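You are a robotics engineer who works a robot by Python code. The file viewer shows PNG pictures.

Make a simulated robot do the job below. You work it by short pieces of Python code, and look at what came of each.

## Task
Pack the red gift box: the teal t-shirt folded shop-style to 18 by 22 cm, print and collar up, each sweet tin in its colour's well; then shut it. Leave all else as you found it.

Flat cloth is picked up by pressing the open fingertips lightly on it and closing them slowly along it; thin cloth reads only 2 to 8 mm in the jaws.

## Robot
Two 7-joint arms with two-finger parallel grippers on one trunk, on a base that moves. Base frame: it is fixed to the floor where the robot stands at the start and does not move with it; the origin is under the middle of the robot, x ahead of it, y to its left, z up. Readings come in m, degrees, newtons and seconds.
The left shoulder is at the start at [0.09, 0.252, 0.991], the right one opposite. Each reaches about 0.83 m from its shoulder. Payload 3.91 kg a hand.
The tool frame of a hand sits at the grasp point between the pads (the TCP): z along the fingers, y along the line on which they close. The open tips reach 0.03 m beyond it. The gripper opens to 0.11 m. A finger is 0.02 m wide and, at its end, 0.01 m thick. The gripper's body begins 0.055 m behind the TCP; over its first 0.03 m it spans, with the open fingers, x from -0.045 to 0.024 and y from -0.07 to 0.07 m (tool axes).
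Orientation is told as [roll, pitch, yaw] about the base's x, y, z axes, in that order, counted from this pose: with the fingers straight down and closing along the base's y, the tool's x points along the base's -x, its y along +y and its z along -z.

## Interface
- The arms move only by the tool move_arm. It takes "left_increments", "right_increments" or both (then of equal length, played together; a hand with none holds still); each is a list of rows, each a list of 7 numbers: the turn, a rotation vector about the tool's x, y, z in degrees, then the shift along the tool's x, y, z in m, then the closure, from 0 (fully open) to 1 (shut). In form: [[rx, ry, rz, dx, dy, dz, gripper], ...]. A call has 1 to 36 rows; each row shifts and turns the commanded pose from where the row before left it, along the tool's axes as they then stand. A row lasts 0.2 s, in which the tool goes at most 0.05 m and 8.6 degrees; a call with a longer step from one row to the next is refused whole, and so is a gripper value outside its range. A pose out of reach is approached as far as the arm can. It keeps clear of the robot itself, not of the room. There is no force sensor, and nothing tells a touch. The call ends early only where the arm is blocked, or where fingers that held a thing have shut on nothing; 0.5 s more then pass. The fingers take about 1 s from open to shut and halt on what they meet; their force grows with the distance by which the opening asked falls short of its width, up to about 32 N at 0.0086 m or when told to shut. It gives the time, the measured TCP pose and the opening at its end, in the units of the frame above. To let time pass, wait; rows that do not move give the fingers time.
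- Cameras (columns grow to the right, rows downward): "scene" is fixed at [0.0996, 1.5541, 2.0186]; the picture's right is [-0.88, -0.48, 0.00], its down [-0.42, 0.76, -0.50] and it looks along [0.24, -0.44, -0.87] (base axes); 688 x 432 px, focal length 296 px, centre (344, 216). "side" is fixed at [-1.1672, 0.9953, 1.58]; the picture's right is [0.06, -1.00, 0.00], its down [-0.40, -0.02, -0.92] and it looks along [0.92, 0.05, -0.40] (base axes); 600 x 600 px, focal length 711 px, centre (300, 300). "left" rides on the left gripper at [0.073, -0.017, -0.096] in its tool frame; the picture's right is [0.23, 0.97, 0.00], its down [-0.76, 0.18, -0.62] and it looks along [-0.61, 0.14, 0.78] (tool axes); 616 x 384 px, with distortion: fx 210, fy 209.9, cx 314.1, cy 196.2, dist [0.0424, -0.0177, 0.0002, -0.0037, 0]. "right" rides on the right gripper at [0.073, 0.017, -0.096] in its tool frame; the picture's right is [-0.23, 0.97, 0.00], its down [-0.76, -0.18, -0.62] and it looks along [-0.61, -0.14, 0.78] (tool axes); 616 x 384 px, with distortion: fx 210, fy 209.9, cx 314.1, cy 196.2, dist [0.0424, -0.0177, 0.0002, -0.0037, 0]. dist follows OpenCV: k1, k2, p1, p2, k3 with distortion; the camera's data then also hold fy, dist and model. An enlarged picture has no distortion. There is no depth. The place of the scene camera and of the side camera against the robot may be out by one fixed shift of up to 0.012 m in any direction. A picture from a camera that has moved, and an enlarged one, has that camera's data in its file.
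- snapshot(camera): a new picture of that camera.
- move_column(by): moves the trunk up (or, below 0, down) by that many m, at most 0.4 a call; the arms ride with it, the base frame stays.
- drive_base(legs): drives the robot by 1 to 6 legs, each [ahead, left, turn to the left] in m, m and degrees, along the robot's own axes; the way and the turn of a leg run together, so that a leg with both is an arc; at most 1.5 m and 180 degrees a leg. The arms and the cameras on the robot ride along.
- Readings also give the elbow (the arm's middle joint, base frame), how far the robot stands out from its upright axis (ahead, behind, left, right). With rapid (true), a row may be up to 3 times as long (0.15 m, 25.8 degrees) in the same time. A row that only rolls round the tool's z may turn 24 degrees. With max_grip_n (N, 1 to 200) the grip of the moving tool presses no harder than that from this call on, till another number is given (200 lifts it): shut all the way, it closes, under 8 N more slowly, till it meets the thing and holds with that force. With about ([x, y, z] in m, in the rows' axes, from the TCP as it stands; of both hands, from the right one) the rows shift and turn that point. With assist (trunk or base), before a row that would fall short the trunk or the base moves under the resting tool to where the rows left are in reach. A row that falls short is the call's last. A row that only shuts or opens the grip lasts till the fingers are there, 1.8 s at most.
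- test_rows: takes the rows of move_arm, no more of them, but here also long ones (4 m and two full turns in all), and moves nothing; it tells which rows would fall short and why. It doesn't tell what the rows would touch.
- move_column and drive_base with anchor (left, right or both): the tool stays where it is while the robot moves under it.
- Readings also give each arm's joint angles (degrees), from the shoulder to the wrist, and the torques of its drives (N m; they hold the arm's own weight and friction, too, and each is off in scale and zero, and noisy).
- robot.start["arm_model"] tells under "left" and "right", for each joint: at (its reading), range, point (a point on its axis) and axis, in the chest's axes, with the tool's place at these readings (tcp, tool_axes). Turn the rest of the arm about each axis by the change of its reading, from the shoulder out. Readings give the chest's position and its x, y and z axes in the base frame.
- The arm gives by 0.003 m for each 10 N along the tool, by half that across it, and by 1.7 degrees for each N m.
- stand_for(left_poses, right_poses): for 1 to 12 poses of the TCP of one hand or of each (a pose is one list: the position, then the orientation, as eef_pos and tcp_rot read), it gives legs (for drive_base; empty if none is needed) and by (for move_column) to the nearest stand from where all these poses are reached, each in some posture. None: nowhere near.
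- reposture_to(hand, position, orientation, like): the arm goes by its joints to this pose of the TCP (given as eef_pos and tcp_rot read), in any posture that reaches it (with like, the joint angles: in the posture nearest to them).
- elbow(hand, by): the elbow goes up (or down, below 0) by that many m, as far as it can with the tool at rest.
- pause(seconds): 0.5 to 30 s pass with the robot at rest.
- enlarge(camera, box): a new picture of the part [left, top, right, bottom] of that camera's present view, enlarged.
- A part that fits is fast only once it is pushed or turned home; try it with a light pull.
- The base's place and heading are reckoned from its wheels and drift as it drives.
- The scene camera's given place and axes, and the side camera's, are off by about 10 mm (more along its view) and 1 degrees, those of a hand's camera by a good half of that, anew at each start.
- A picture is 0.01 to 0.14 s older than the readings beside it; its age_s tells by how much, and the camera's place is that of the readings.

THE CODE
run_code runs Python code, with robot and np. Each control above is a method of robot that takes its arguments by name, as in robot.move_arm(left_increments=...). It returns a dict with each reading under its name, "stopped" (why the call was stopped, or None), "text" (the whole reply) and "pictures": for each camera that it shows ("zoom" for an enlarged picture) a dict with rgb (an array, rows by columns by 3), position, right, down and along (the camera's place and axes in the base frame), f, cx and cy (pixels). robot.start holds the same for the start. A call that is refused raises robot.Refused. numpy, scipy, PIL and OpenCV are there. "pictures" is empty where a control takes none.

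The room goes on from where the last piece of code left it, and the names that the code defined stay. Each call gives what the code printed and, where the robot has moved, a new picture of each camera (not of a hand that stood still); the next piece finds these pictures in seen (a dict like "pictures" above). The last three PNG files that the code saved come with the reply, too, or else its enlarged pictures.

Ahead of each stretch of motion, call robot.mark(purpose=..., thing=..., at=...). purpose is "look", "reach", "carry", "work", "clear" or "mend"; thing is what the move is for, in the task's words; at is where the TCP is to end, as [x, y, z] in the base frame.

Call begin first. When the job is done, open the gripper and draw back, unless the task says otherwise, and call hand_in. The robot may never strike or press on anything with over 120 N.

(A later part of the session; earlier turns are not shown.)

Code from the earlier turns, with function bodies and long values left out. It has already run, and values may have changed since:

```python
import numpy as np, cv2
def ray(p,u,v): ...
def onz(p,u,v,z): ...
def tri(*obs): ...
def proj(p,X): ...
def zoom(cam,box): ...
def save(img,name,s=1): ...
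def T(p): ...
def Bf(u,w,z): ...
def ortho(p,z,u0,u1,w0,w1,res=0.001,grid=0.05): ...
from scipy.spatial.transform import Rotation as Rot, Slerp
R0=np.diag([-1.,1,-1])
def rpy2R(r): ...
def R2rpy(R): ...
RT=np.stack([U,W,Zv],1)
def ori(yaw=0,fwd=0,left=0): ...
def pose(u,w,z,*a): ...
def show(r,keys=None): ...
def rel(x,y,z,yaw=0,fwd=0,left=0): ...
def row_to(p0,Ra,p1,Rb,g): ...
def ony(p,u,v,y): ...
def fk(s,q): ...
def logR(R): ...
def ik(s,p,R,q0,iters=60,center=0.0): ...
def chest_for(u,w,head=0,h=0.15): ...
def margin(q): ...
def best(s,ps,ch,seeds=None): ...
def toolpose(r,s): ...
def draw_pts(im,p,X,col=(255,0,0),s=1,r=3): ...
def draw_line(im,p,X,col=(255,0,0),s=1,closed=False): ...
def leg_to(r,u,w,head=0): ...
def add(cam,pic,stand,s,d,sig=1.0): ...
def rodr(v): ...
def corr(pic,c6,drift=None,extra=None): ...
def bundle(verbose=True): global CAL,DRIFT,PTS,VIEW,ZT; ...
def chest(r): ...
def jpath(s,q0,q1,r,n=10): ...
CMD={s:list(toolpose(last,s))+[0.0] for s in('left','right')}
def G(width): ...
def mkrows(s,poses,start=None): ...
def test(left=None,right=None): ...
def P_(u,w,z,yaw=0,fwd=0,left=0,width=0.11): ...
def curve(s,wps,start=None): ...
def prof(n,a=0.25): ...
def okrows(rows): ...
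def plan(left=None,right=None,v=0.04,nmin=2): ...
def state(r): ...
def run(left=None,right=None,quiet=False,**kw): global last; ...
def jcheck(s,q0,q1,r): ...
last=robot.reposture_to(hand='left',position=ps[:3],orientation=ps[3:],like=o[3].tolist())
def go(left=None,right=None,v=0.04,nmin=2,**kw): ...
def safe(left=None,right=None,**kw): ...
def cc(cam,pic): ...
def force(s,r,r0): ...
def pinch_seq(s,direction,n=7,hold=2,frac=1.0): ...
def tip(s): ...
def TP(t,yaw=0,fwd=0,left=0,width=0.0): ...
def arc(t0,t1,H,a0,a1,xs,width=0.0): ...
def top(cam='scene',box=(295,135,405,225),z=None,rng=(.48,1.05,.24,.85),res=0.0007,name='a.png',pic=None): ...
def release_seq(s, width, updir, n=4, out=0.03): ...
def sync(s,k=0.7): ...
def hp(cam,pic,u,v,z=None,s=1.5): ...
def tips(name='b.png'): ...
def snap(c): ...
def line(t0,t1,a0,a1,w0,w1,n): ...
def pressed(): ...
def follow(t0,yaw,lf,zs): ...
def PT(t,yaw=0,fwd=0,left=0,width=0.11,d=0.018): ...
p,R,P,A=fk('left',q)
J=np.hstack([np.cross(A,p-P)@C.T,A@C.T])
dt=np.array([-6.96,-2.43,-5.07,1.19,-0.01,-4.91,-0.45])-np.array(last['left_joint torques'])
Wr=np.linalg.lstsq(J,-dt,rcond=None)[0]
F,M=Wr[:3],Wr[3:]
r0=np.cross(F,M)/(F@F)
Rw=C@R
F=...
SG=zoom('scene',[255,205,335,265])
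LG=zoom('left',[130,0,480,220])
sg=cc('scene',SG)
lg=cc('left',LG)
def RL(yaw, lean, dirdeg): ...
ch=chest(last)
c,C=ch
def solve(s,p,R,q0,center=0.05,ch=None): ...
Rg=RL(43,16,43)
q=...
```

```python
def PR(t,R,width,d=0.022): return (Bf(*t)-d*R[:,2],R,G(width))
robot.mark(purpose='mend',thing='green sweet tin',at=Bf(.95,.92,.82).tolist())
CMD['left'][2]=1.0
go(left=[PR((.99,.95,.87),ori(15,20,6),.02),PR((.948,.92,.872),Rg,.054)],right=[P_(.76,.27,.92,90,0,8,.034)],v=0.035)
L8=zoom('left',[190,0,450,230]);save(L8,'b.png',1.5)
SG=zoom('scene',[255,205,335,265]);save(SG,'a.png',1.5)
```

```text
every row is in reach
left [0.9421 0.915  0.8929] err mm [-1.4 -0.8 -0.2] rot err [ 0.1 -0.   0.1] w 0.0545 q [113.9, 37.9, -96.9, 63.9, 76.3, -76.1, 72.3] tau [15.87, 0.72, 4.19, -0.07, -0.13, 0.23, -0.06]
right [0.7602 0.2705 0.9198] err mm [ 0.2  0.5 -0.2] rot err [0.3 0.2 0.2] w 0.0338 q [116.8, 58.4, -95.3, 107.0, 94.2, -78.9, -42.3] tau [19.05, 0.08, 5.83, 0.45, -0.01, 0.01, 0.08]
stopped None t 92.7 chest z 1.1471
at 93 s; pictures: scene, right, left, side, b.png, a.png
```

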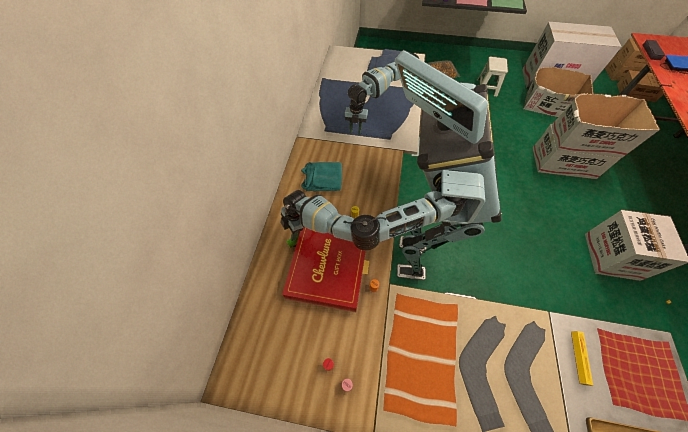

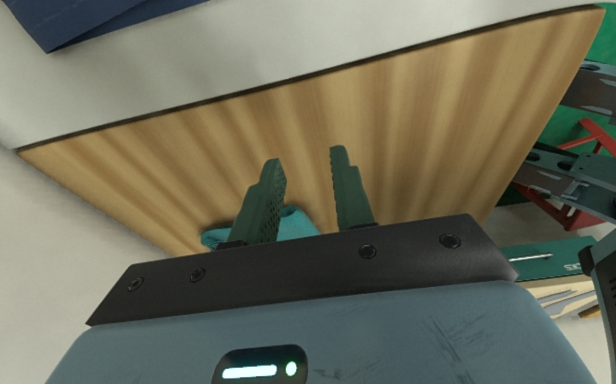

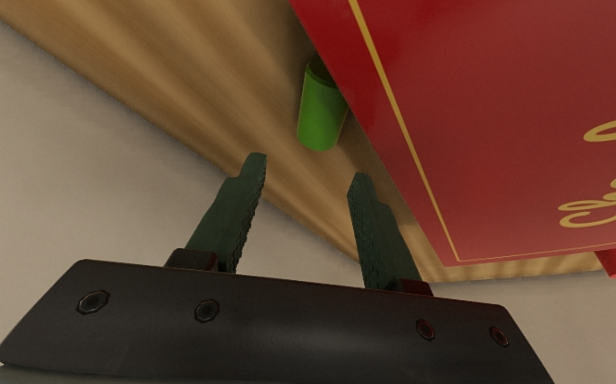

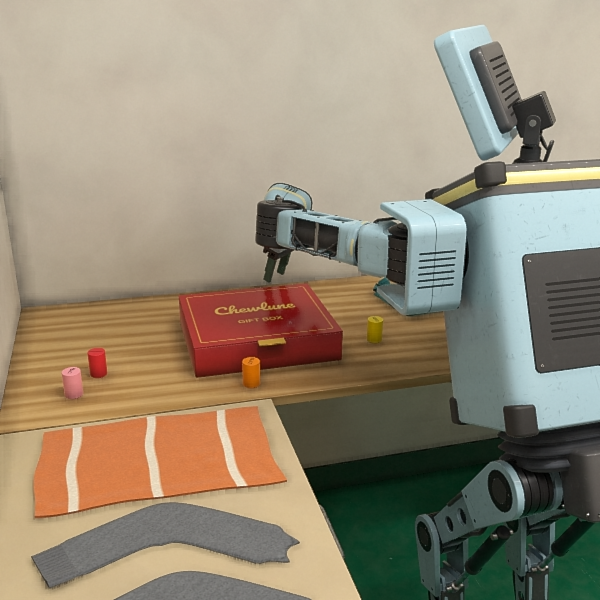

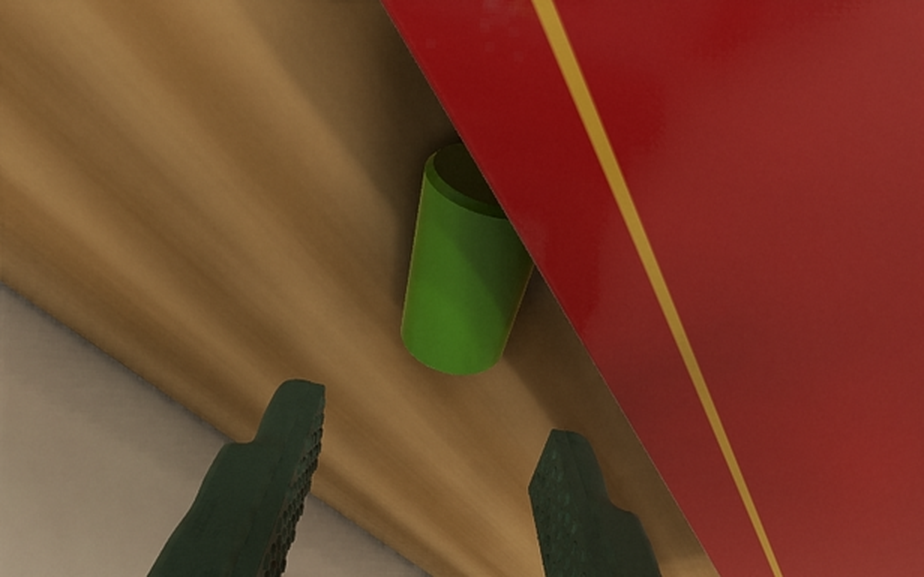

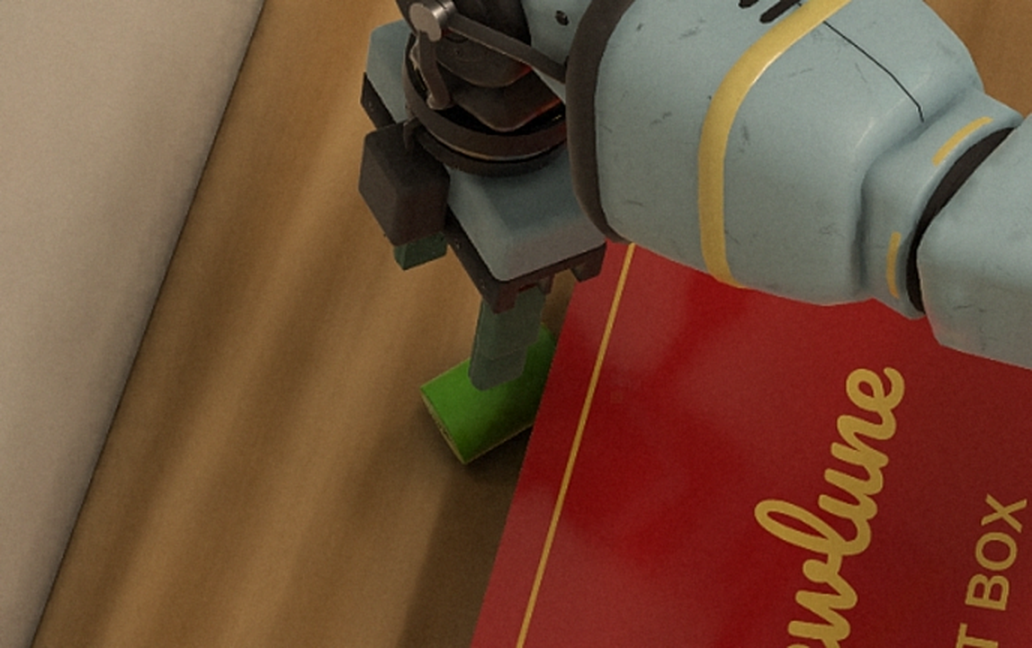

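```python
a=zoom('left',[290,45,355,105])['rgb'].astype(float);save(np.clip(255*(a/255*2.6)**0.8,0,255),'a.png',1.4)
b=zoom('scene',[282,232,304,252])['rgb'].astype(float);save(np.clip(b*1.6,0,255),'b.png',1.4)
lg=cc('left',L8);sg=cc('scene',SG)
print([T(onz(lg,u/1.5,v/1.5,.797)).round(4) for u,v in((402,332),(503,350),(426,168))])
print([T(onz(sg,u/1.5,v/1.5,.80)).round(4) for u,v in((420,387),(465,463),(546,326))])
print('lid edge',[T(onz(lg,u/1.5,v/1.5,.854)).round(4) for u,v in((381,0),(720,576))])
```

```text
[array([0.9724, 0.9295, 0.797 ]), array([0.9458, 0.9555, 0.797 ]), array([0.9328, 0.8897, 0.797 ])]
[array([0.9771, 0.9196, 0.8   ]), array([0.9487, 0.9505, 0.8   ]), array([0.9316, 0.8822, 0.8   ])]
lid edge [array([0.9068, 0.8505, 0.854 ]), array([0.9055, 1.0548, 0.854 ])]
at 93 s; pictures: a.png, b.png
```

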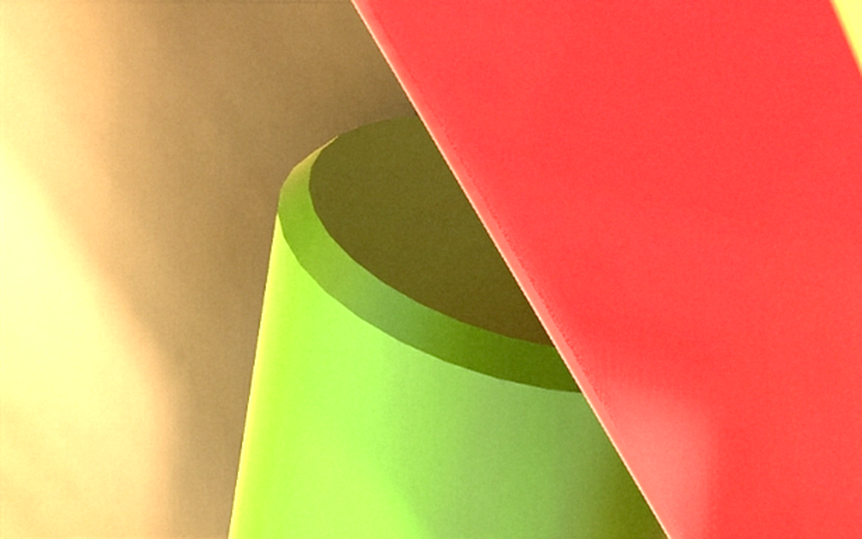

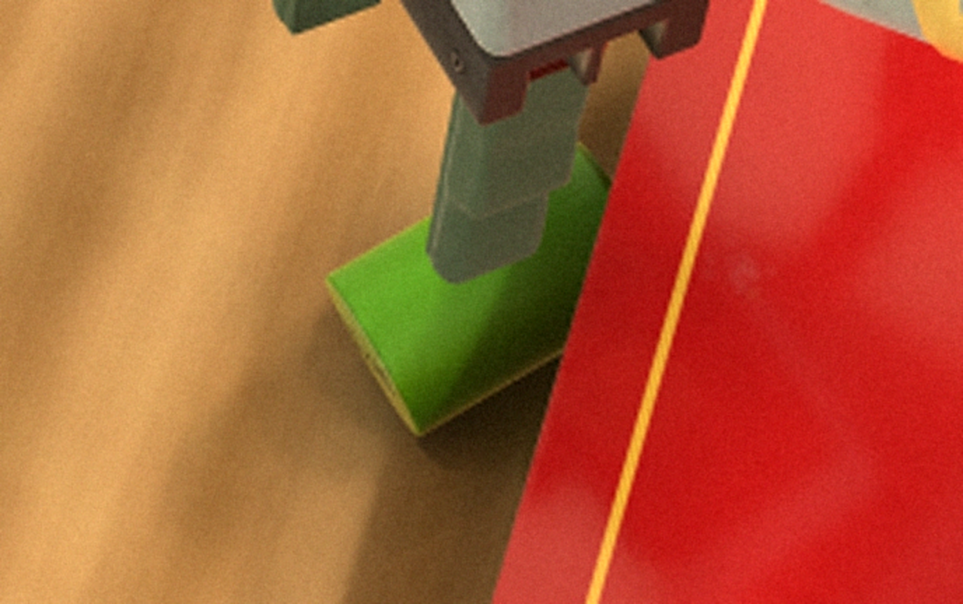

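```python
bdir=np.array([0.707,0.707,0]);topc=np.array([0.9591,0.9425,0.797])
gpt=topc-0.015*bdir
for phi in(4,8,12):
    Rg=RL(45,phi,45);print(phi,solve('left',Bf(*gpt)-.022*Rg[:,2],Rg,last['left_joint angles']))
for (u,w) in((.545,.86),(.545,.78),(.545,.70),(.545,.62)):
    for dd in(-60,-45,-30,-15,0):
        Rp=RL(dd,88,dd);q,e,el,wr=solve('left',Bf(u,w,.824)-.022*Rp[:,2],Rp,[50,60,-70,120,0,-30,60],0.1)
        print(u,w,dd,'e %.3f'%e,q.round(),'m %.0f'%margin(q).min(),el.round(2),wr.round(2))
```

```text
4 (array([105.4574,  28.7175, -93.0648,  37.3875,  87.3756, -74.722 ,
        54.7315]), np.float64(2.7769124835677133e-16), array([0.6376, 0.9382, 1.0769]), array([0.9381, 0.9214, 1.0085]))
8 (array([105.768 ,  31.6484, -94.3263,  45.2103,  83.2689, -72.3168,
        60.867 ]), np.float64(4.723069394728281e-16), array([0.6307, 0.9537, 1.0793]), array([0.9277, 0.911 , 1.007 ]))
12 (array([106.078 ,  33.7262, -95.6666,  51.3491,  78.9283, -70.3518,
        66.4355]), np.float64(2.618455766672135e-16), array([0.6254, 0.9645, 1.0812]), array([0.9174, 0.9007, 1.0044]))
0.545 0.86 -60 e 0.000 [-28.  47.  17. 114. -27.  56.  59.] m 30 [0.17 1.06 0.99] [0.44 1.04 0.83]
0.545 0.86 -45 e 0.000 [-28.  25.  25. 120. -44.  53.  71.] m 24 [0.11 0.96 0.94] [0.4  1.01 0.83]
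0.545 0.86 -30 e 0.000 [ -35.   81.  -19.  125. -116.  -59.  150.] m 19 [0.3  1.13 1.08] [0.36 0.97 0.83]
0.545 0.86 -15 e 0.000 [ -22.   75.  -35.  130. -103.  -65.  134.] m 14 [0.28 1.12 1.05] [0.34 0.91 0.83]
0.545 0.86 0 e 0.000 [-16.  65. -43. 133. -95. -72. 120.] m 11 [0.25 1.1  1.01] [0.33 0.86 0.83]
0.545 0.78 -60 e 0.000 [-24.  43.   7. 123. -36.  44.  62.] m 21 [0.17 1.04 0.96] [0.44 0.96 0.83]
0.545 0.78 -45 e 0.000 [-27.  20.  14. 128. -54.  44.  72.] m 16 [0.1  0.93 0.93] [0.4  0.93 0.83]
0.545 0.78 -30 e 0.000 [ -18.   67.  -33.  132. -114.  -45.  136.] m 12 [0.25 1.11 1.02] [0.36 0.89 0.83]
0.545 0.78 -15 e 0.000 [ -12.   60.  -44.  134. -102.  -56.  118.] m 10 [0.24 1.08 0.98] [0.34 0.83 0.83]
0.545 0.78 0 e 0.000 [ -8.  51. -52. 134. -97. -68. 105.] m 10 [0.22 1.05 0.94] [0.33 0.78 0.83]
0.545 0.7 -60 e 0.000 [-17.  40.  -7. 129. -48.  32.  66.] m 15 [0.18 1.02 0.93] [0.44 0.88 0.83]
0.545 0.7 -45 e 0.000 [-26.  20.  -1. 132. -63.  32.  71.] m 12 [0.11 0.92 0.92] [0.4  0.85 0.83]
0.545 0.7 -30 e 0.000 [  -7.   54.  -45.  134. -106.  -37.  116.] m 10 [0.24 1.06 0.95] [0.36 0.81 0.83]
0.545 0.7 -15 e 0.000 [ -4.  47. -55. 133. -99. -53. 101.] m 11 [0.23 1.03 0.92] [0.34 0.75 0.83]
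0.545 0.7 0 e 0.000 [ -1.  37. -61. 130. -98. -67.  93.] m 14 [0.22 0.98 0.88] [0.33 0.7  0.83]
0.545 0.62 -60 e 0.000 [ -6.  39. -27. 131. -61.  18.  72.] m 13 [0.21 1.   0.9 ] [0.44 0.8  0.83]
0.545 0.62 -45 e 0.000 [  -0.   45.  -46.  132. -107.  -16.  115.] m 12 [0.24 1.03 0.91] [0.4  0.77 0.83]
0.545 0.62 -30 e 0.000 [  2.  41. -57. 132. -95. -36.  96.] m 12 [0.24 1.   0.89] [0.36 0.73 0.83]
0.545 0.62 -15 e 0.000 [  4.  33. -65. 128. -96. -54.  89.] m 16 [0.24 0.96 0.86] [0.34 0.67 0.83]
0.545 0.62 0 e 0.000 [  5.  23. -69. 123. -98. -70.  85.] m 21 [0.23 0.91 0.84] [0.33 0.62 0.83]
at 93 s; pictures: none, as the robot has not moved
```

```python
Rg=RL(45,5,45);ydir=np.array([-.707,.707,0])
gpt=topc-0.011*bdir-0.0015*ydir
sync('left',.6)
go(left=[PR(gpt+[0,0,.034],Rg,.048)],v=0.02)
L9=zoom('left',[220,50,420,230]);lg=cc('left',L9);save(L9,'b.png',1.5)
```

```text
every row is in reach
left [0.9505 0.9322 0.8521] err mm [-0.5 -0.1 -0.8] rot err [-0.4  0.1  0.2] w 0.0484 q [108.3, 30.5, -92.0, 40.9, 86.1, -77.6, 56.4] tau [16.37, 0.78, 2.31, 1.0, -0.06, 0.22, 0.11]
right [0.7602 0.2706 0.9196] err mm [ 0.2  0.6 -0.4] rot err [0.2 0.2 0.2] w 0.0338 q [116.8, 58.3, -95.4, 107.0, 94.2, -78.9, -42.3] tau [18.83, 0.24, 5.67, 0.05, 0.03, 0.03, -0.02]
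stopped None t 94.1 chest z 1.1471
at 94 s; pictures: scene, left, side, b.png
```

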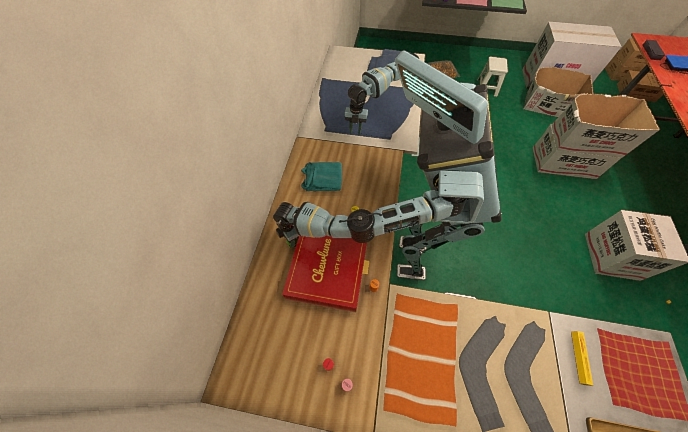

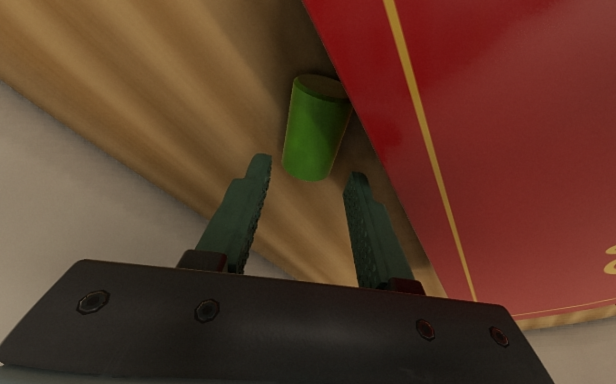

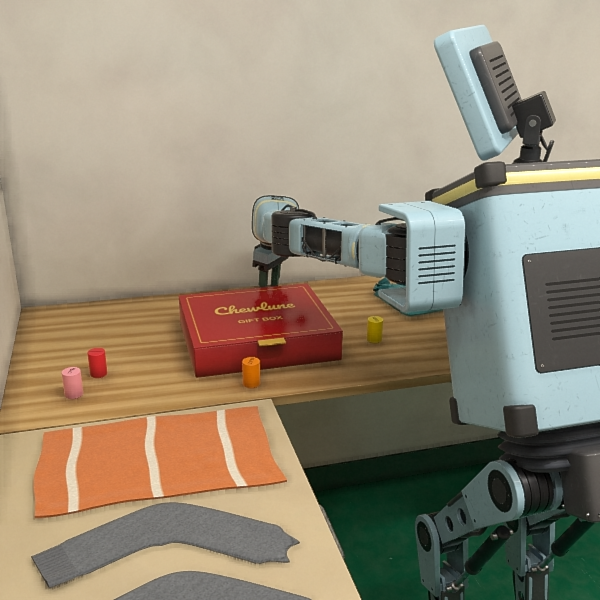

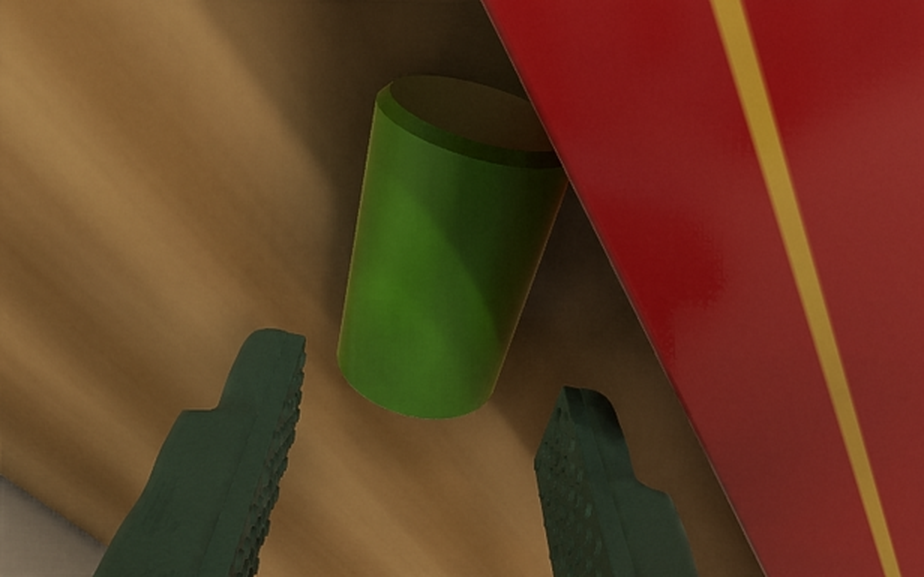

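```python
e=[T(onz(lg,u/1.5,v/1.5,.797)) for u,v in((338,358),(492,398))];tc=np.mean(e,0);print(e,tc,np.linalg.norm(e[0]-e[1]))
def arrived(s,tol=0.003):
    e=np.linalg.norm(toolpose(last,s)[0]-CMD[s][0]);print('off by',round(e,4));return e<tol
def grip(s,g=1.0,**kw):
    p,R,_=CMD[s];return run(**{s:[(p,R,g)]},**kw)
if np.linalg.norm(tc-topc)<0.004:
    gpt=tc-0.012*bdir-0.001*ydir
    go(left=[PR(gpt,Rg,.048)],v=0.012)
    if arrived('left'): grip('left',max_grip_n=12)
```

```text
[array([0.9737, 0.9297, 0.797 ]), array([0.9486, 0.9587, 0.797 ])] [0.9612 0.9442 0.797 ] 0.03832253907640703
every row is in reach
left [0.9516 0.9343 0.8183] err mm [-0.4  0.6 -0.6] rot err [-0.2 -0.1  0.2] w 0.0484 q [104.8, 28.0, -91.2, 35.6, 85.5, -74.5, 54.0] tau [16.15, 0.83, 2.67, 0.68, -0.05, 0.2, 0.01]
right [0.7602 0.2708 0.9196] err mm [ 0.2  0.8 -0.4] rot err [0.2 0.2 0.1] w 0.0338 q [116.8, 58.3, -95.4, 107.0, 94.2, -78.9, -42.3] tau [18.97, 0.25, 5.65, 0.02, 0.03, 0.06, 0.02]
stopped None t 95.3 chest z 1.1471
off by 0.001
left [0.9517 0.9342 0.8184] err mm [-0.3  0.5 -0.5] rot err [-0.2 -0.1  0.2] w 0.0371 q [104.8, 28.0, -91.2, 35.6, 85.4, -74.5, 54.0] tau [16.3, 1.24, 2.48, 0.86, 0.04, 0.18, -0.06]
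right [0.7602 0.2706 0.9195] err mm [ 0.2  0.6 -0.5] rot err [0.2 0.2 0.1] w 0.0338 q [116.8, 58.3, -95.4, 107.0, 94.2, -78.9, -42.3] tau [18.89, 0.46, 5.85, 0.07, 0.05, 0.02, -0.01]
stopped None t 97.0 chest z 1.1471
at 97 s; pictures: scene, left, side
```

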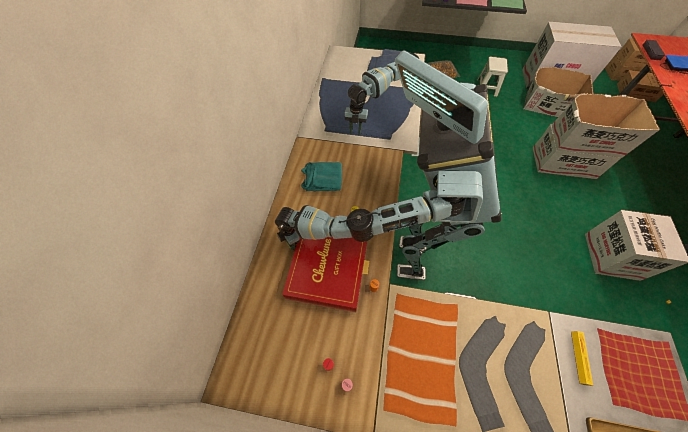

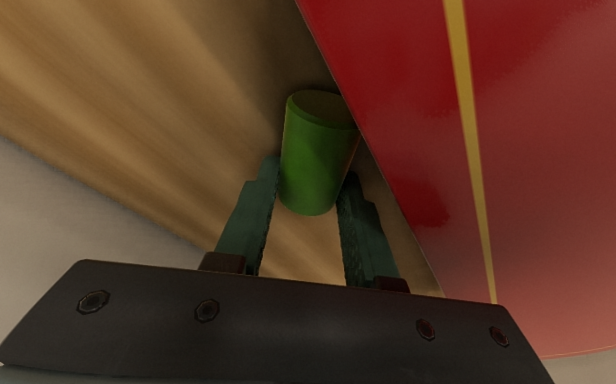

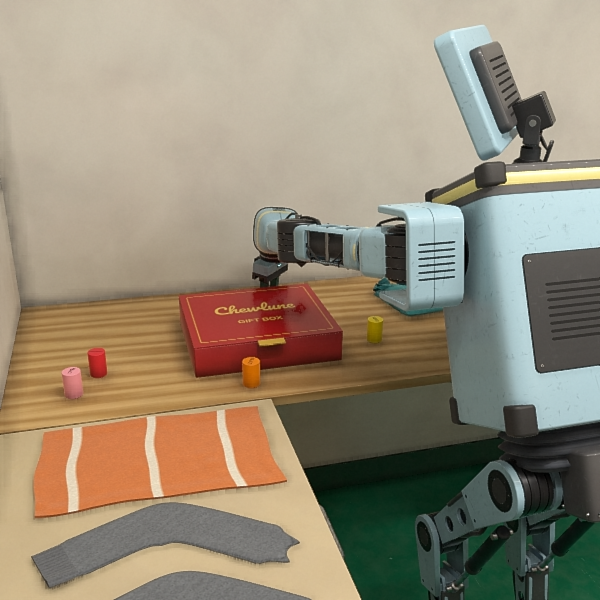

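```python
robot.mark(purpose='mend',thing='green sweet tin',at=Bf(.66,.48,.82).tolist())
R70=RL(70,5,70)
go(left=[PR(gpt+[.007,0,.035],Rg,0),PR(gpt+[.004,-.01,.095],RL(48,8,45),0),PR((.86,.76,.91),RL(58,5,58),0),PR((.69,.53,.875),R70,0),PR((.66,.48,.83),R70,0),PR((.66,.48,.799),R70,0)],v=0.04)
save(zoom('left',[220,50,420,230]),'b.png',1.2)
```

```text
every row is in reach
left [0.6593 0.4786 0.8218] err mm [-0.   0.4  0.9] rot err [-0.1  0.   0.2] w 0.0371 q [107.0, -1.7, -101.9, 93.5, 78.3, -84.0, 167.7] tau [11.58, -2.56, 5.0, 1.53, -0.07, -0.07, -0.01]
right [0.7602 0.2704 0.9193] err mm [ 0.2  0.4 -0.7] rot err [0.2 0.2 0.1] w 0.0338 q [119.2, 58.2, -98.2, 107.1, 95.1, -77.8, -42.3] tau [18.81, 0.0, 5.64, -0.29, 0.05, 0.02, 0.01]
stopped None t 101.9 chest z 1.1454
at 102 s; pictures: scene, left, side, b.png
```

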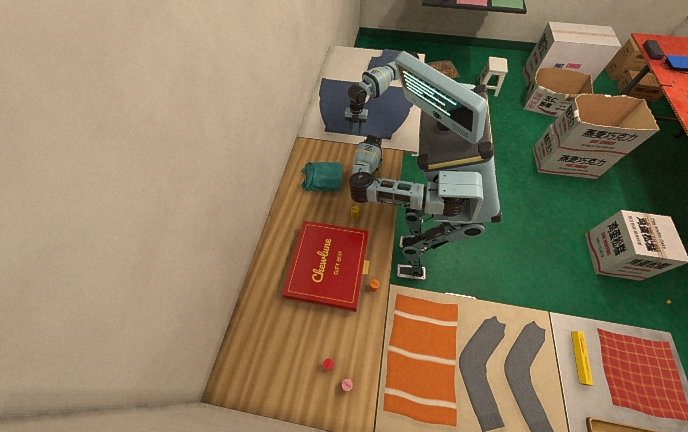

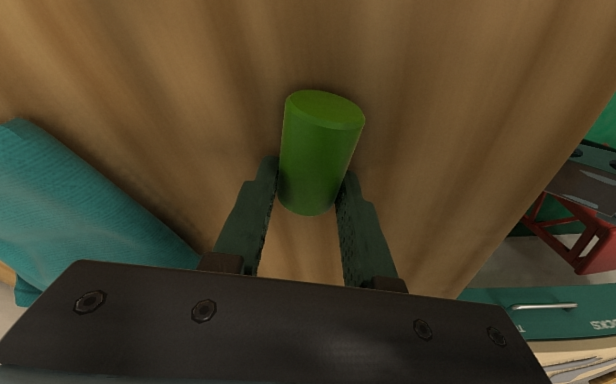

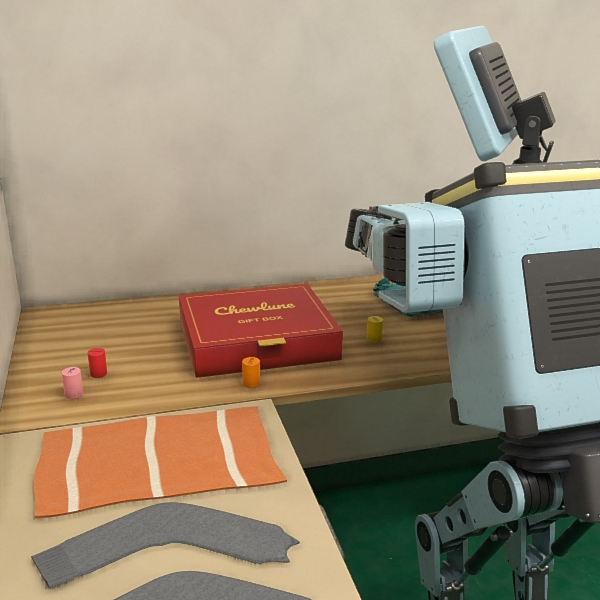

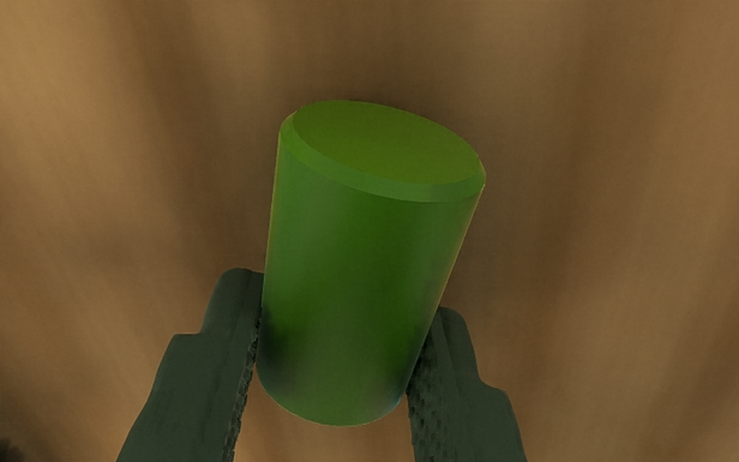

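```python
b70=np.array([np.cos(np.radians(70)),np.sin(np.radians(70)),0]);c0=np.array([.66,.48,.798])
run(left=[PR(c0,R70,0)],quiet=True)
grip('left',G(.048),quiet=True)
R58=RL(70,56,-110)
go(left=[PR(c0-.003*b70+[0,0,.002],RL(70,25,-110),.048),PR(c0-.007*b70+[0,0,.002],R58,.048)],v=0.04)
print(last['left_elbow'],T(last['left_elbow']))
if arrived('left'): grip('left',max_grip_n=12)
save(zoom('left',[200,50,440,260]),'b.png',1.2)
```

```text
every row is in reach
left [0.6641 0.4916 0.8129] err mm [0.3 1.  0.6] rot err [-0.2  0.1  0. ] w 0.0481 q [80.8, 25.3, -81.9, 97.2, 102.6, -47.2, 120.8] tau [11.26, -0.74, 4.5, 3.95, 0.52, 0.79, -0.08]
right [0.7602 0.2705 0.9192] err mm [ 0.2  0.5 -0.8] rot err [0.2 0.2 0.1] w 0.0338 q [119.2, 58.3, -98.2, 107.1, 95.2, -77.8, -42.3] tau [19.5, -0.05, 5.58, 0.02, 0.04, -0.01, -0.02]
stopped None t 105.9 chest z 1.1453
[0.2621, 1.0629, 0.955] [0.5939 0.9197 0.955 ]
off by 0.0012
left [0.6642 0.4914 0.813 ] err mm [0.3 0.9 0.7] rot err [-0.2  0.1  0.1] w 0.0371 q [80.8, 25.3, -81.9, 97.2, 102.6, -47.2, 120.8] tau [11.63, -1.42, 4.31, 4.84, 0.49, 0.74, -0.02]
right [0.7602 0.2704 0.9192] err mm [ 0.2  0.4 -0.8] rot err [0.2 0.2 0.1] w 0.0338 q [119.2, 58.2, -98.2, 107.1, 95.2, -77.8, -42.3] tau [18.86, -0.13, 5.64, -0.1, 0.02, 0.03, -0.04]
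stopped None t 107.4 chest z 1.1453
at 107 s; pictures: scene, left, side, b.png
```

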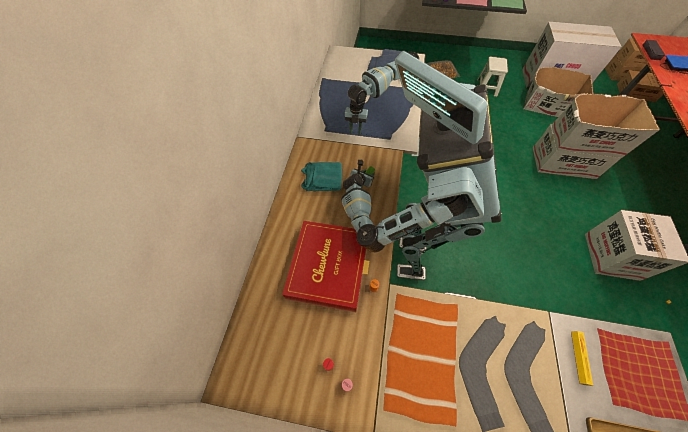

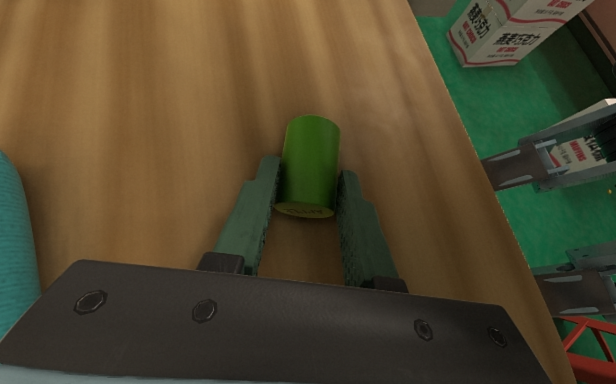

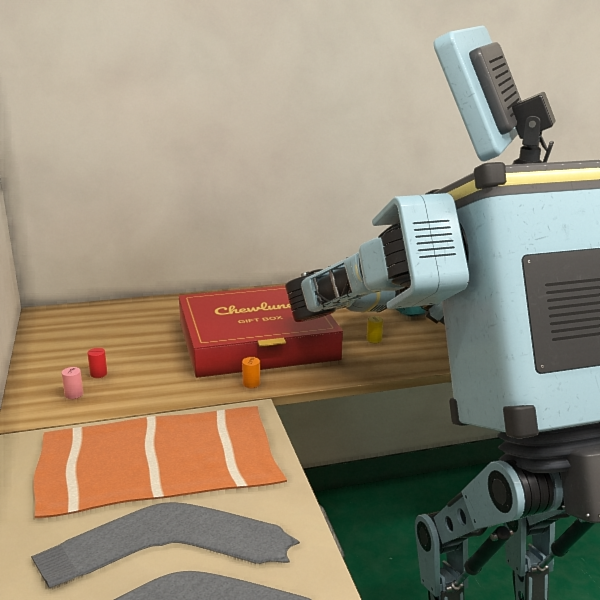

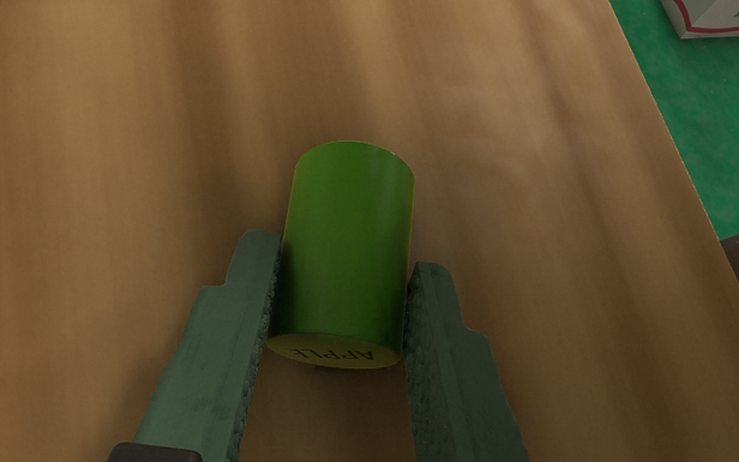

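```python
Rup=RL(0,34,0);print(T(Rup@(R58.T@Bf(*b70))))
robot.mark(purpose='carry',thing='green sweet tin',at=Bf(.855,.745,.836).tolist())
go(left=[PR((.665,.48,.85),RL(68,42,-110),0),PR((.70,.53,.90),RL(52,5,-110),0),PR((.79,.66,.91),RL(25,22,25),0),PR((.86,.742,.87),Rup,0),PR((.865,.745,.835),Rup,0),PR((.865,.745,.8195),Rup,0)],v=0.04)
save(zoom('side',[330,280,420,360]),'b.png',1.2)
```

```text
[-0. -0.  1.]
every row is in reach
left [0.8524 0.7455 0.8375] err mm [-0.2  0.5 -0.2] rot err [-0.2 -0.1 -0.1] w 0.0369 q [116.5, 39.3, -114.3, 105.5, 45.1, -58.2, 85.9] tau [12.62, -0.11, 5.39, 0.96, -0.29, 0.32, -0.01]
right [0.7602 0.2705 0.9195] err mm [ 0.2  0.5 -0.5] rot err [0.2 0.2 0.1] w 0.0338 q [119.4, 58.3, -98.1, 107.2, 95.2, -78.0, -42.3] tau [18.47, -0.2, 5.52, -0.63, 0.06, 0.1, 0.04]
stopped None t 112.7 chest z 1.1445
at 113 s; pictures: scene, left, side, b.png
```

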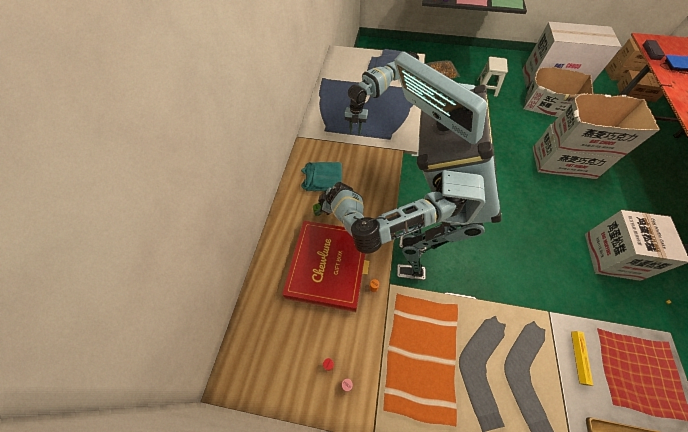

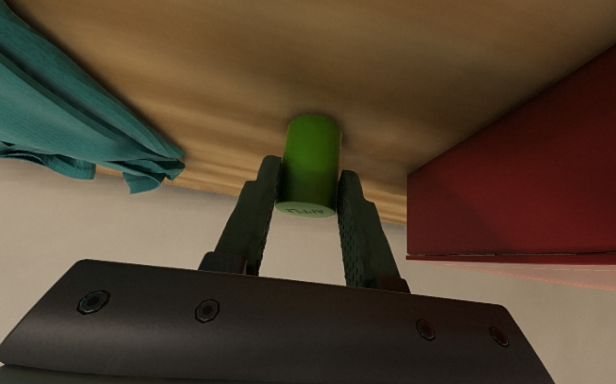

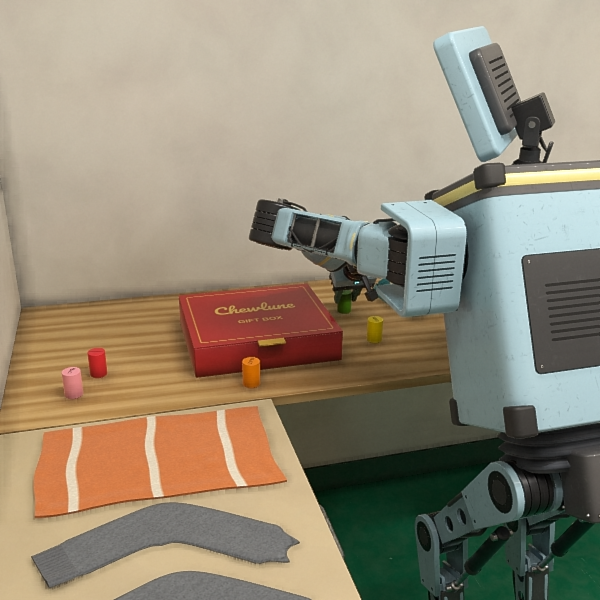

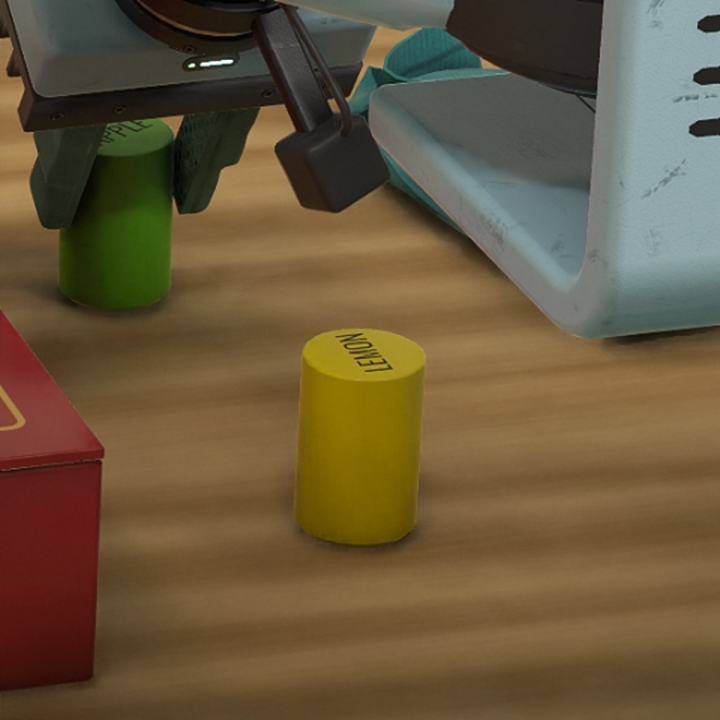

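```python
run(left=[PR((.865,.745,.8172),Rup,0)],quiet=True)
robot.mark(purpose='clear',thing='green sweet tin',at=Bf(.83,.745,.92).tolist())
grip('left',G(.06))
HINGE=np.array([.907,1.0085,.8525]);TAB=np.array([.594,1.0085,.8525])
def lidpt(a,H=None,t=None):
    H=HINGE if H is None else H;t=TAB if t is None else t;d=t-H;a=np.radians(a)
    return H+np.array([d[0]*np.cos(a)+d[2]*np.sin(a),d[1],-d[0]*np.sin(a)+d[2]*np.cos(a)])
q=last['left_joint angles']
seq=[PR((.83,.76,.91),Rup,.06),PR((.72,.86,.94),ori(0,30),.08),PR((.62,.98,.92),ori(0,30),.085),PR(TAB+[-.02,0,.035],ori(0,30),.085),PR(TAB,ori(0,30),.085)]+[PR(lidpt(a),ori(0,30+a*.2),0) for a in range(10,101,10)]
for p,R,g in seq:
    q,e,el,wr=solve('left',p,R,q,0.02);print(T(p).round(2),'e %.3f'%e,q.round(),el.round(2))
test(seq+[P_(.85,.9,1.12,-20,30),P_(.8,.7,.98,-70,10),P_(.8,.6,.83,-90,0,-8)])
```

```text
left [0.8528 0.7459 0.8356] err mm [0.1 0.9 0.2] rot err [-0.2  0.3  0. ] w 0.0599 q [116.3, 39.2, -114.2, 105.1, 45.5, -58.0, 85.5] tau [13.19, -0.14, 5.14, 0.89, -0.24, 0.21, -0.03]
right [0.7601 0.2705 0.9192] err mm [ 0.1  0.5 -0.8] rot err [0.2 0.2 0.1] w 0.0338 q [119.4, 58.3, -98.1, 107.2, 95.2, -77.9, -42.3] tau [19.46, -0.09, 5.73, -0.01, 0.04, 0.02, -0.04]
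stopped None t 113.7 chest z 1.1445
[0.82 0.76 0.93] e 0.000 [ 126.   47. -111.  118.   54.  -67.   82.] [0.58 1.03 1.17]
[0.71 0.86 0.96] e 0.000 [ 134.   75. -111.  139.   61.  -71.   70.] [0.45 1.12 1.16]
[0.61 0.98 0.94] e 0.009 [ 133.  113. -110.  144.   65.  -67.   36.] [0.24 1.12 1.1 ]
[0.56 1.01 0.91] e 0.010 [ 128.  126. -112.  144.   63.  -60.   25.] [0.17 1.09 1.09]
[0.58 1.01 0.87] e 0.000 [ 127.  119. -120.  141.   55.  -54.   30.] [0.2  1.11 1.1 ]
[0.59 1.01 0.93] e 0.000 [ 127.  121. -108.  144.   65.  -59.   28.] [0.19 1.1  1.1 ]
[0.6  1.01 0.98] e 0.000 [129. 119. -98. 144.  74. -65.  27.] [0.2  1.11 1.1 ]
[0.62 1.01 1.03] e 0.000 [131. 114. -89. 141.  80. -71.  29.] [0.23 1.12 1.11]
[0.65 1.01 1.07] e 0.000 [132. 107. -83. 136.  83. -75.  30.] [0.27 1.13 1.12]
[0.69 1.01 1.11] e 0.000 [133.  99. -80. 129.  84. -77.  31.] [0.32 1.14 1.14]
[0.74 1.01 1.14] e 0.000 [133.  90. -77. 121.  83. -78.  31.] [0.36 1.14 1.15]
[0.78 1.01 1.16] e 0.000 [132.  83. -77. 112.  81. -77.  30.] [0.41 1.13 1.16]
[0.84 1.01 1.18] e 0.000 [131.  75. -77. 102.  78. -75.  28.] [0.45 1.12 1.17]
[0.89 1.01 1.18] e 0.000 [130.  68. -77.  91.  76. -71.  25.] [0.49 1.1  1.18]
[0.94 1.01 1.17] e 0.000 [128.  60. -78.  80.  75. -65.  21.] [0.52 1.08 1.18]
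left hand would fall short: row 3, 4 (row 3: joint 4 at its end (1 is at the shoulder); short by 0.069 m and 0.0 degrees; another posture of the arm reaches the last pose; with assist the robot looks for a place from which the rows are in reach)
at 114 s; pictures: scene, left, side
```

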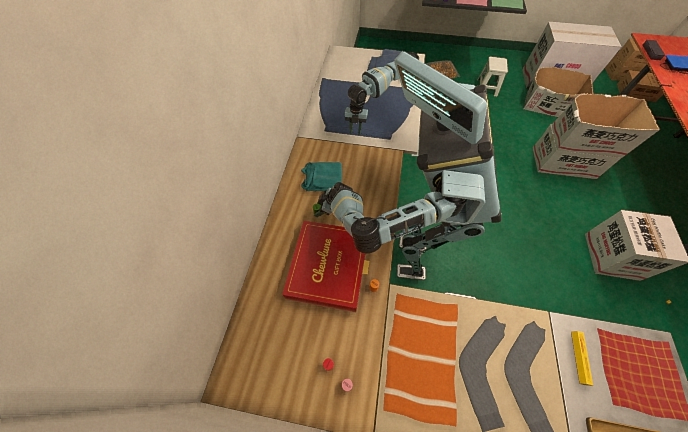

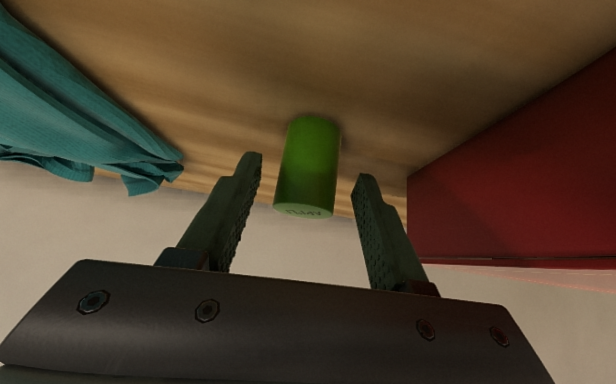

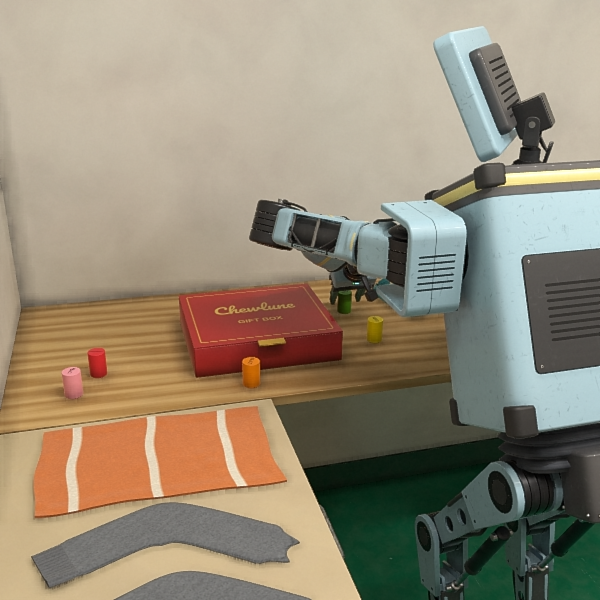

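```python
def lid_ori(a): return ori(0,8+max(0,a-15)*0.45)
way=[PR((.845,.75,.88),RL(0,28,0),.06),PR((.76,.84,.935),ori(0,14),.08),PR((.63,.985,.925),ori(0,8),.085),PR(TAB+[-.003,0,.04],ori(0,8),.085)]
seq=way+[PR(TAB,ori(0,8),.085)]+[PR(lidpt(a),lid_ori(a),0) for a in range(8,105,8)]
q=last['left_joint angles']
for p,R,g in seq:
    q,e,el,wr=solve('left',p,R,q,0.02);print(T(p).round(2),'e %.3f'%e,q.round(),el.round(2))
t=test(seq+[P_(.85,.9,1.12,-20,30),P_(.8,.7,.98,-70,10),P_(.8,.6,.83,-90,0,-8)])
if 'every row' in t:
    robot.mark(purpose='reach',thing='red gift box lid tab',at=seq[4][0].tolist())
    go(left=way,v=0.04)
    L10=zoom('left',[180,20,460,240]);save(L10,'b.png',1.5)
```

```text
[0.83 0.75 0.9 ] e 0.000 [ 124.   42. -111.  110.   61.  -64.   78.] [0.6  1.01 1.16]
[0.75 0.84 0.96] e 0.000 [ 134.   61. -110.  120.   83.  -74.   60.] [0.52 1.08 1.18]
[0.63 0.98 0.95] e 0.000 [ 138.   96. -110.  132.   84.  -86.   36.] [0.33 1.14 1.12]
[0.59 1.01 0.91] e 0.000 [ 134.  106. -111.  134.   80.  -83.   30.] [0.28 1.13 1.11]
[0.59 1.01 0.87] e 0.000 [ 129.  104. -115.  133.   74.  -75.   31.] [0.29 1.13 1.11]
[0.59 1.01 0.92] e 0.000 [ 131.  105. -108.  134.   81.  -82.   30.] [0.29 1.13 1.11]
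[0.6  1.01 0.96] e 0.000 [ 133.  103. -101.  133.   86.  -88.   30.] [0.3  1.14 1.12]
[0.62 1.01 1.  ] e 0.000 [135. 101. -95. 132.  90. -91.  30.] [0.3  1.14 1.12]
[0.64 1.01 1.04] e 0.000 [136.  98. -90. 129.  92. -93.  31.] [0.32 1.14 1.13]
[0.66 1.01 1.07] e 0.000 [137.  94. -86. 125.  93. -94.  31.] [0.34 1.14 1.14]
[0.69 1.01 1.11] e 0.000 [138.  90. -83. 120.  92. -94.  30.] [0.37 1.14 1.15]
[0.72 1.01 1.13] e 0.000 [138.  85. -81. 114.  91. -93.  30.] [0.39 1.13 1.16]
[0.76 1.01 1.15] e 0.000 [138.  80. -80. 108.  88. -91.  28.] [0.42 1.13 1.17]
[0.8  1.01 1.17] e 0.000 [137.  75. -80. 102.  86. -88.  26.] [0.44 1.12 1.18]
[0.84 1.01 1.18] e 0.000 [136.  70. -80.  95.  83. -83.  25.] [0.47 1.11 1.19]
[0.88 1.01 1.18] e 0.000 [134.  65. -80.  88.  81. -78.  22.] [0.49 1.1  1.19]
[0.92 1.01 1.18] e 0.000 [132.  61. -80.  80.  78. -72.  20.] [0.52 1.08 1.19]
[0.97 1.01 1.17] e 0.000 [129.  56. -80.  72.  76. -65.  18.] [0.54 1.06 1.19]
every row is in reach
every row is in reach
left [0.5874 1.0093 0.9129] err mm [-0.6  0.8 -1.4] rot err [-0.2  0.  -0. ] w 0.0859 q [135.9, 106.5, -112.8, 134.2, 79.4, -83.4, 29.1] tau [2.55, -5.93, 4.4, 1.47, 0.03, 0.12, 0.03]
right [0.7601 0.2704 0.9194] err mm [ 0.1  0.4 -0.6] rot err [0.2 0.2 0.1] w 0.0338 q [119.9, 58.3, -98.6, 107.2, 95.4, -77.7, -42.3] tau [18.5, -0.44, 5.55, 0.02, 0.01, 0.02, 0.01]
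stopped None t 117.1 chest z 1.1446
at 117 s; pictures: scene, left, side, b.png
```

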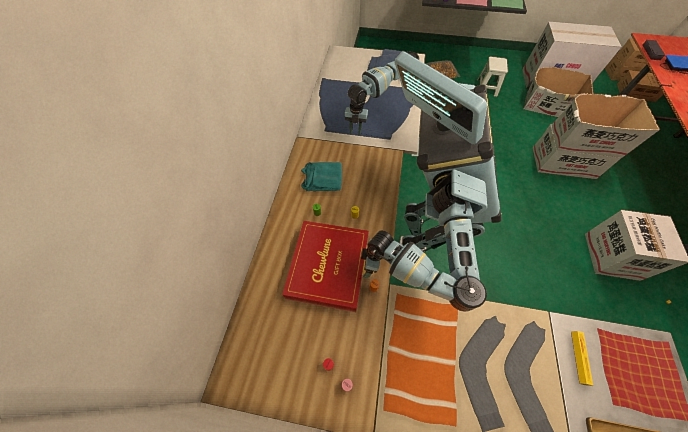

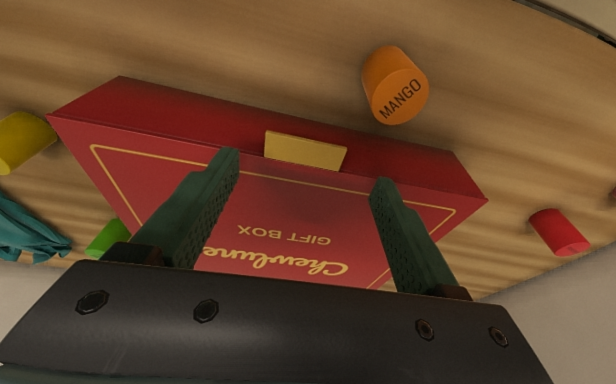

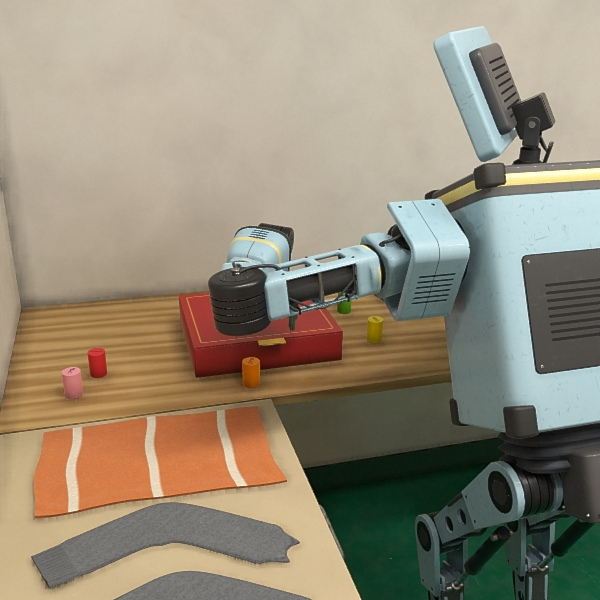

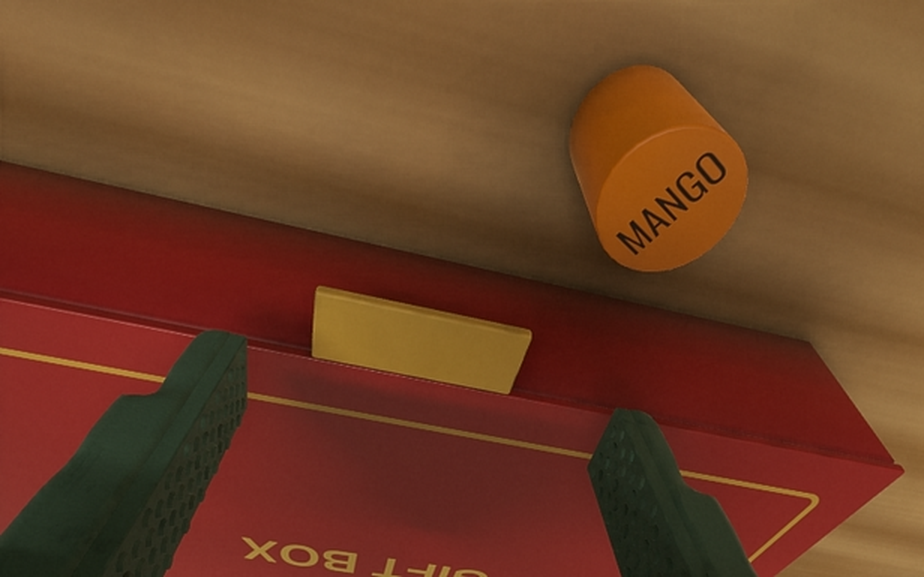

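```python
for z in(.851,.854,.857):
    t=[hp('left',L10,u,v,z) for u,v in((316,292),(532,334),(312,357),(510,393),(903,469))];fr_=hp('left',seen['left'],47,115,z,1)
    print(z,np.round(t,4)[:,:2].tolist(),fr_[:2],'tabw',np.linalg.norm(t[0]-t[1]).round(4),'boxw',np.linalg.norm(t[4]-fr_).round(4),'orange',hp('left',L10,671,200,z-.0177)[:2])
```

```text
0.851 [[0.5871, 0.9752], [0.5857, 1.0356], [0.609, 0.9753], [0.6077, 1.0362], [0.6067, 1.1771]] [0.6103 0.8311] tabw 0.0604 boxw 0.346 orange [0.5486 1.0625]
0.854 [[0.5853, 0.9757], [0.5839, 1.0347], [0.6066, 0.9758], [0.6054, 1.0353], [0.6044, 1.1731]] [0.6079 0.8348] tabw 0.0591 boxw 0.3383 orange [0.5477 1.0611]
0.857 [[0.5834, 0.9761], [0.582, 1.0339], [0.6043, 0.9762], [0.603, 1.0344], [0.602, 1.169]] [0.6055 0.8384] tabw 0.0577 boxw 0.3306 orange [0.5468 1.0598]
at 117 s; pictures: none, as the robot has not moved
```

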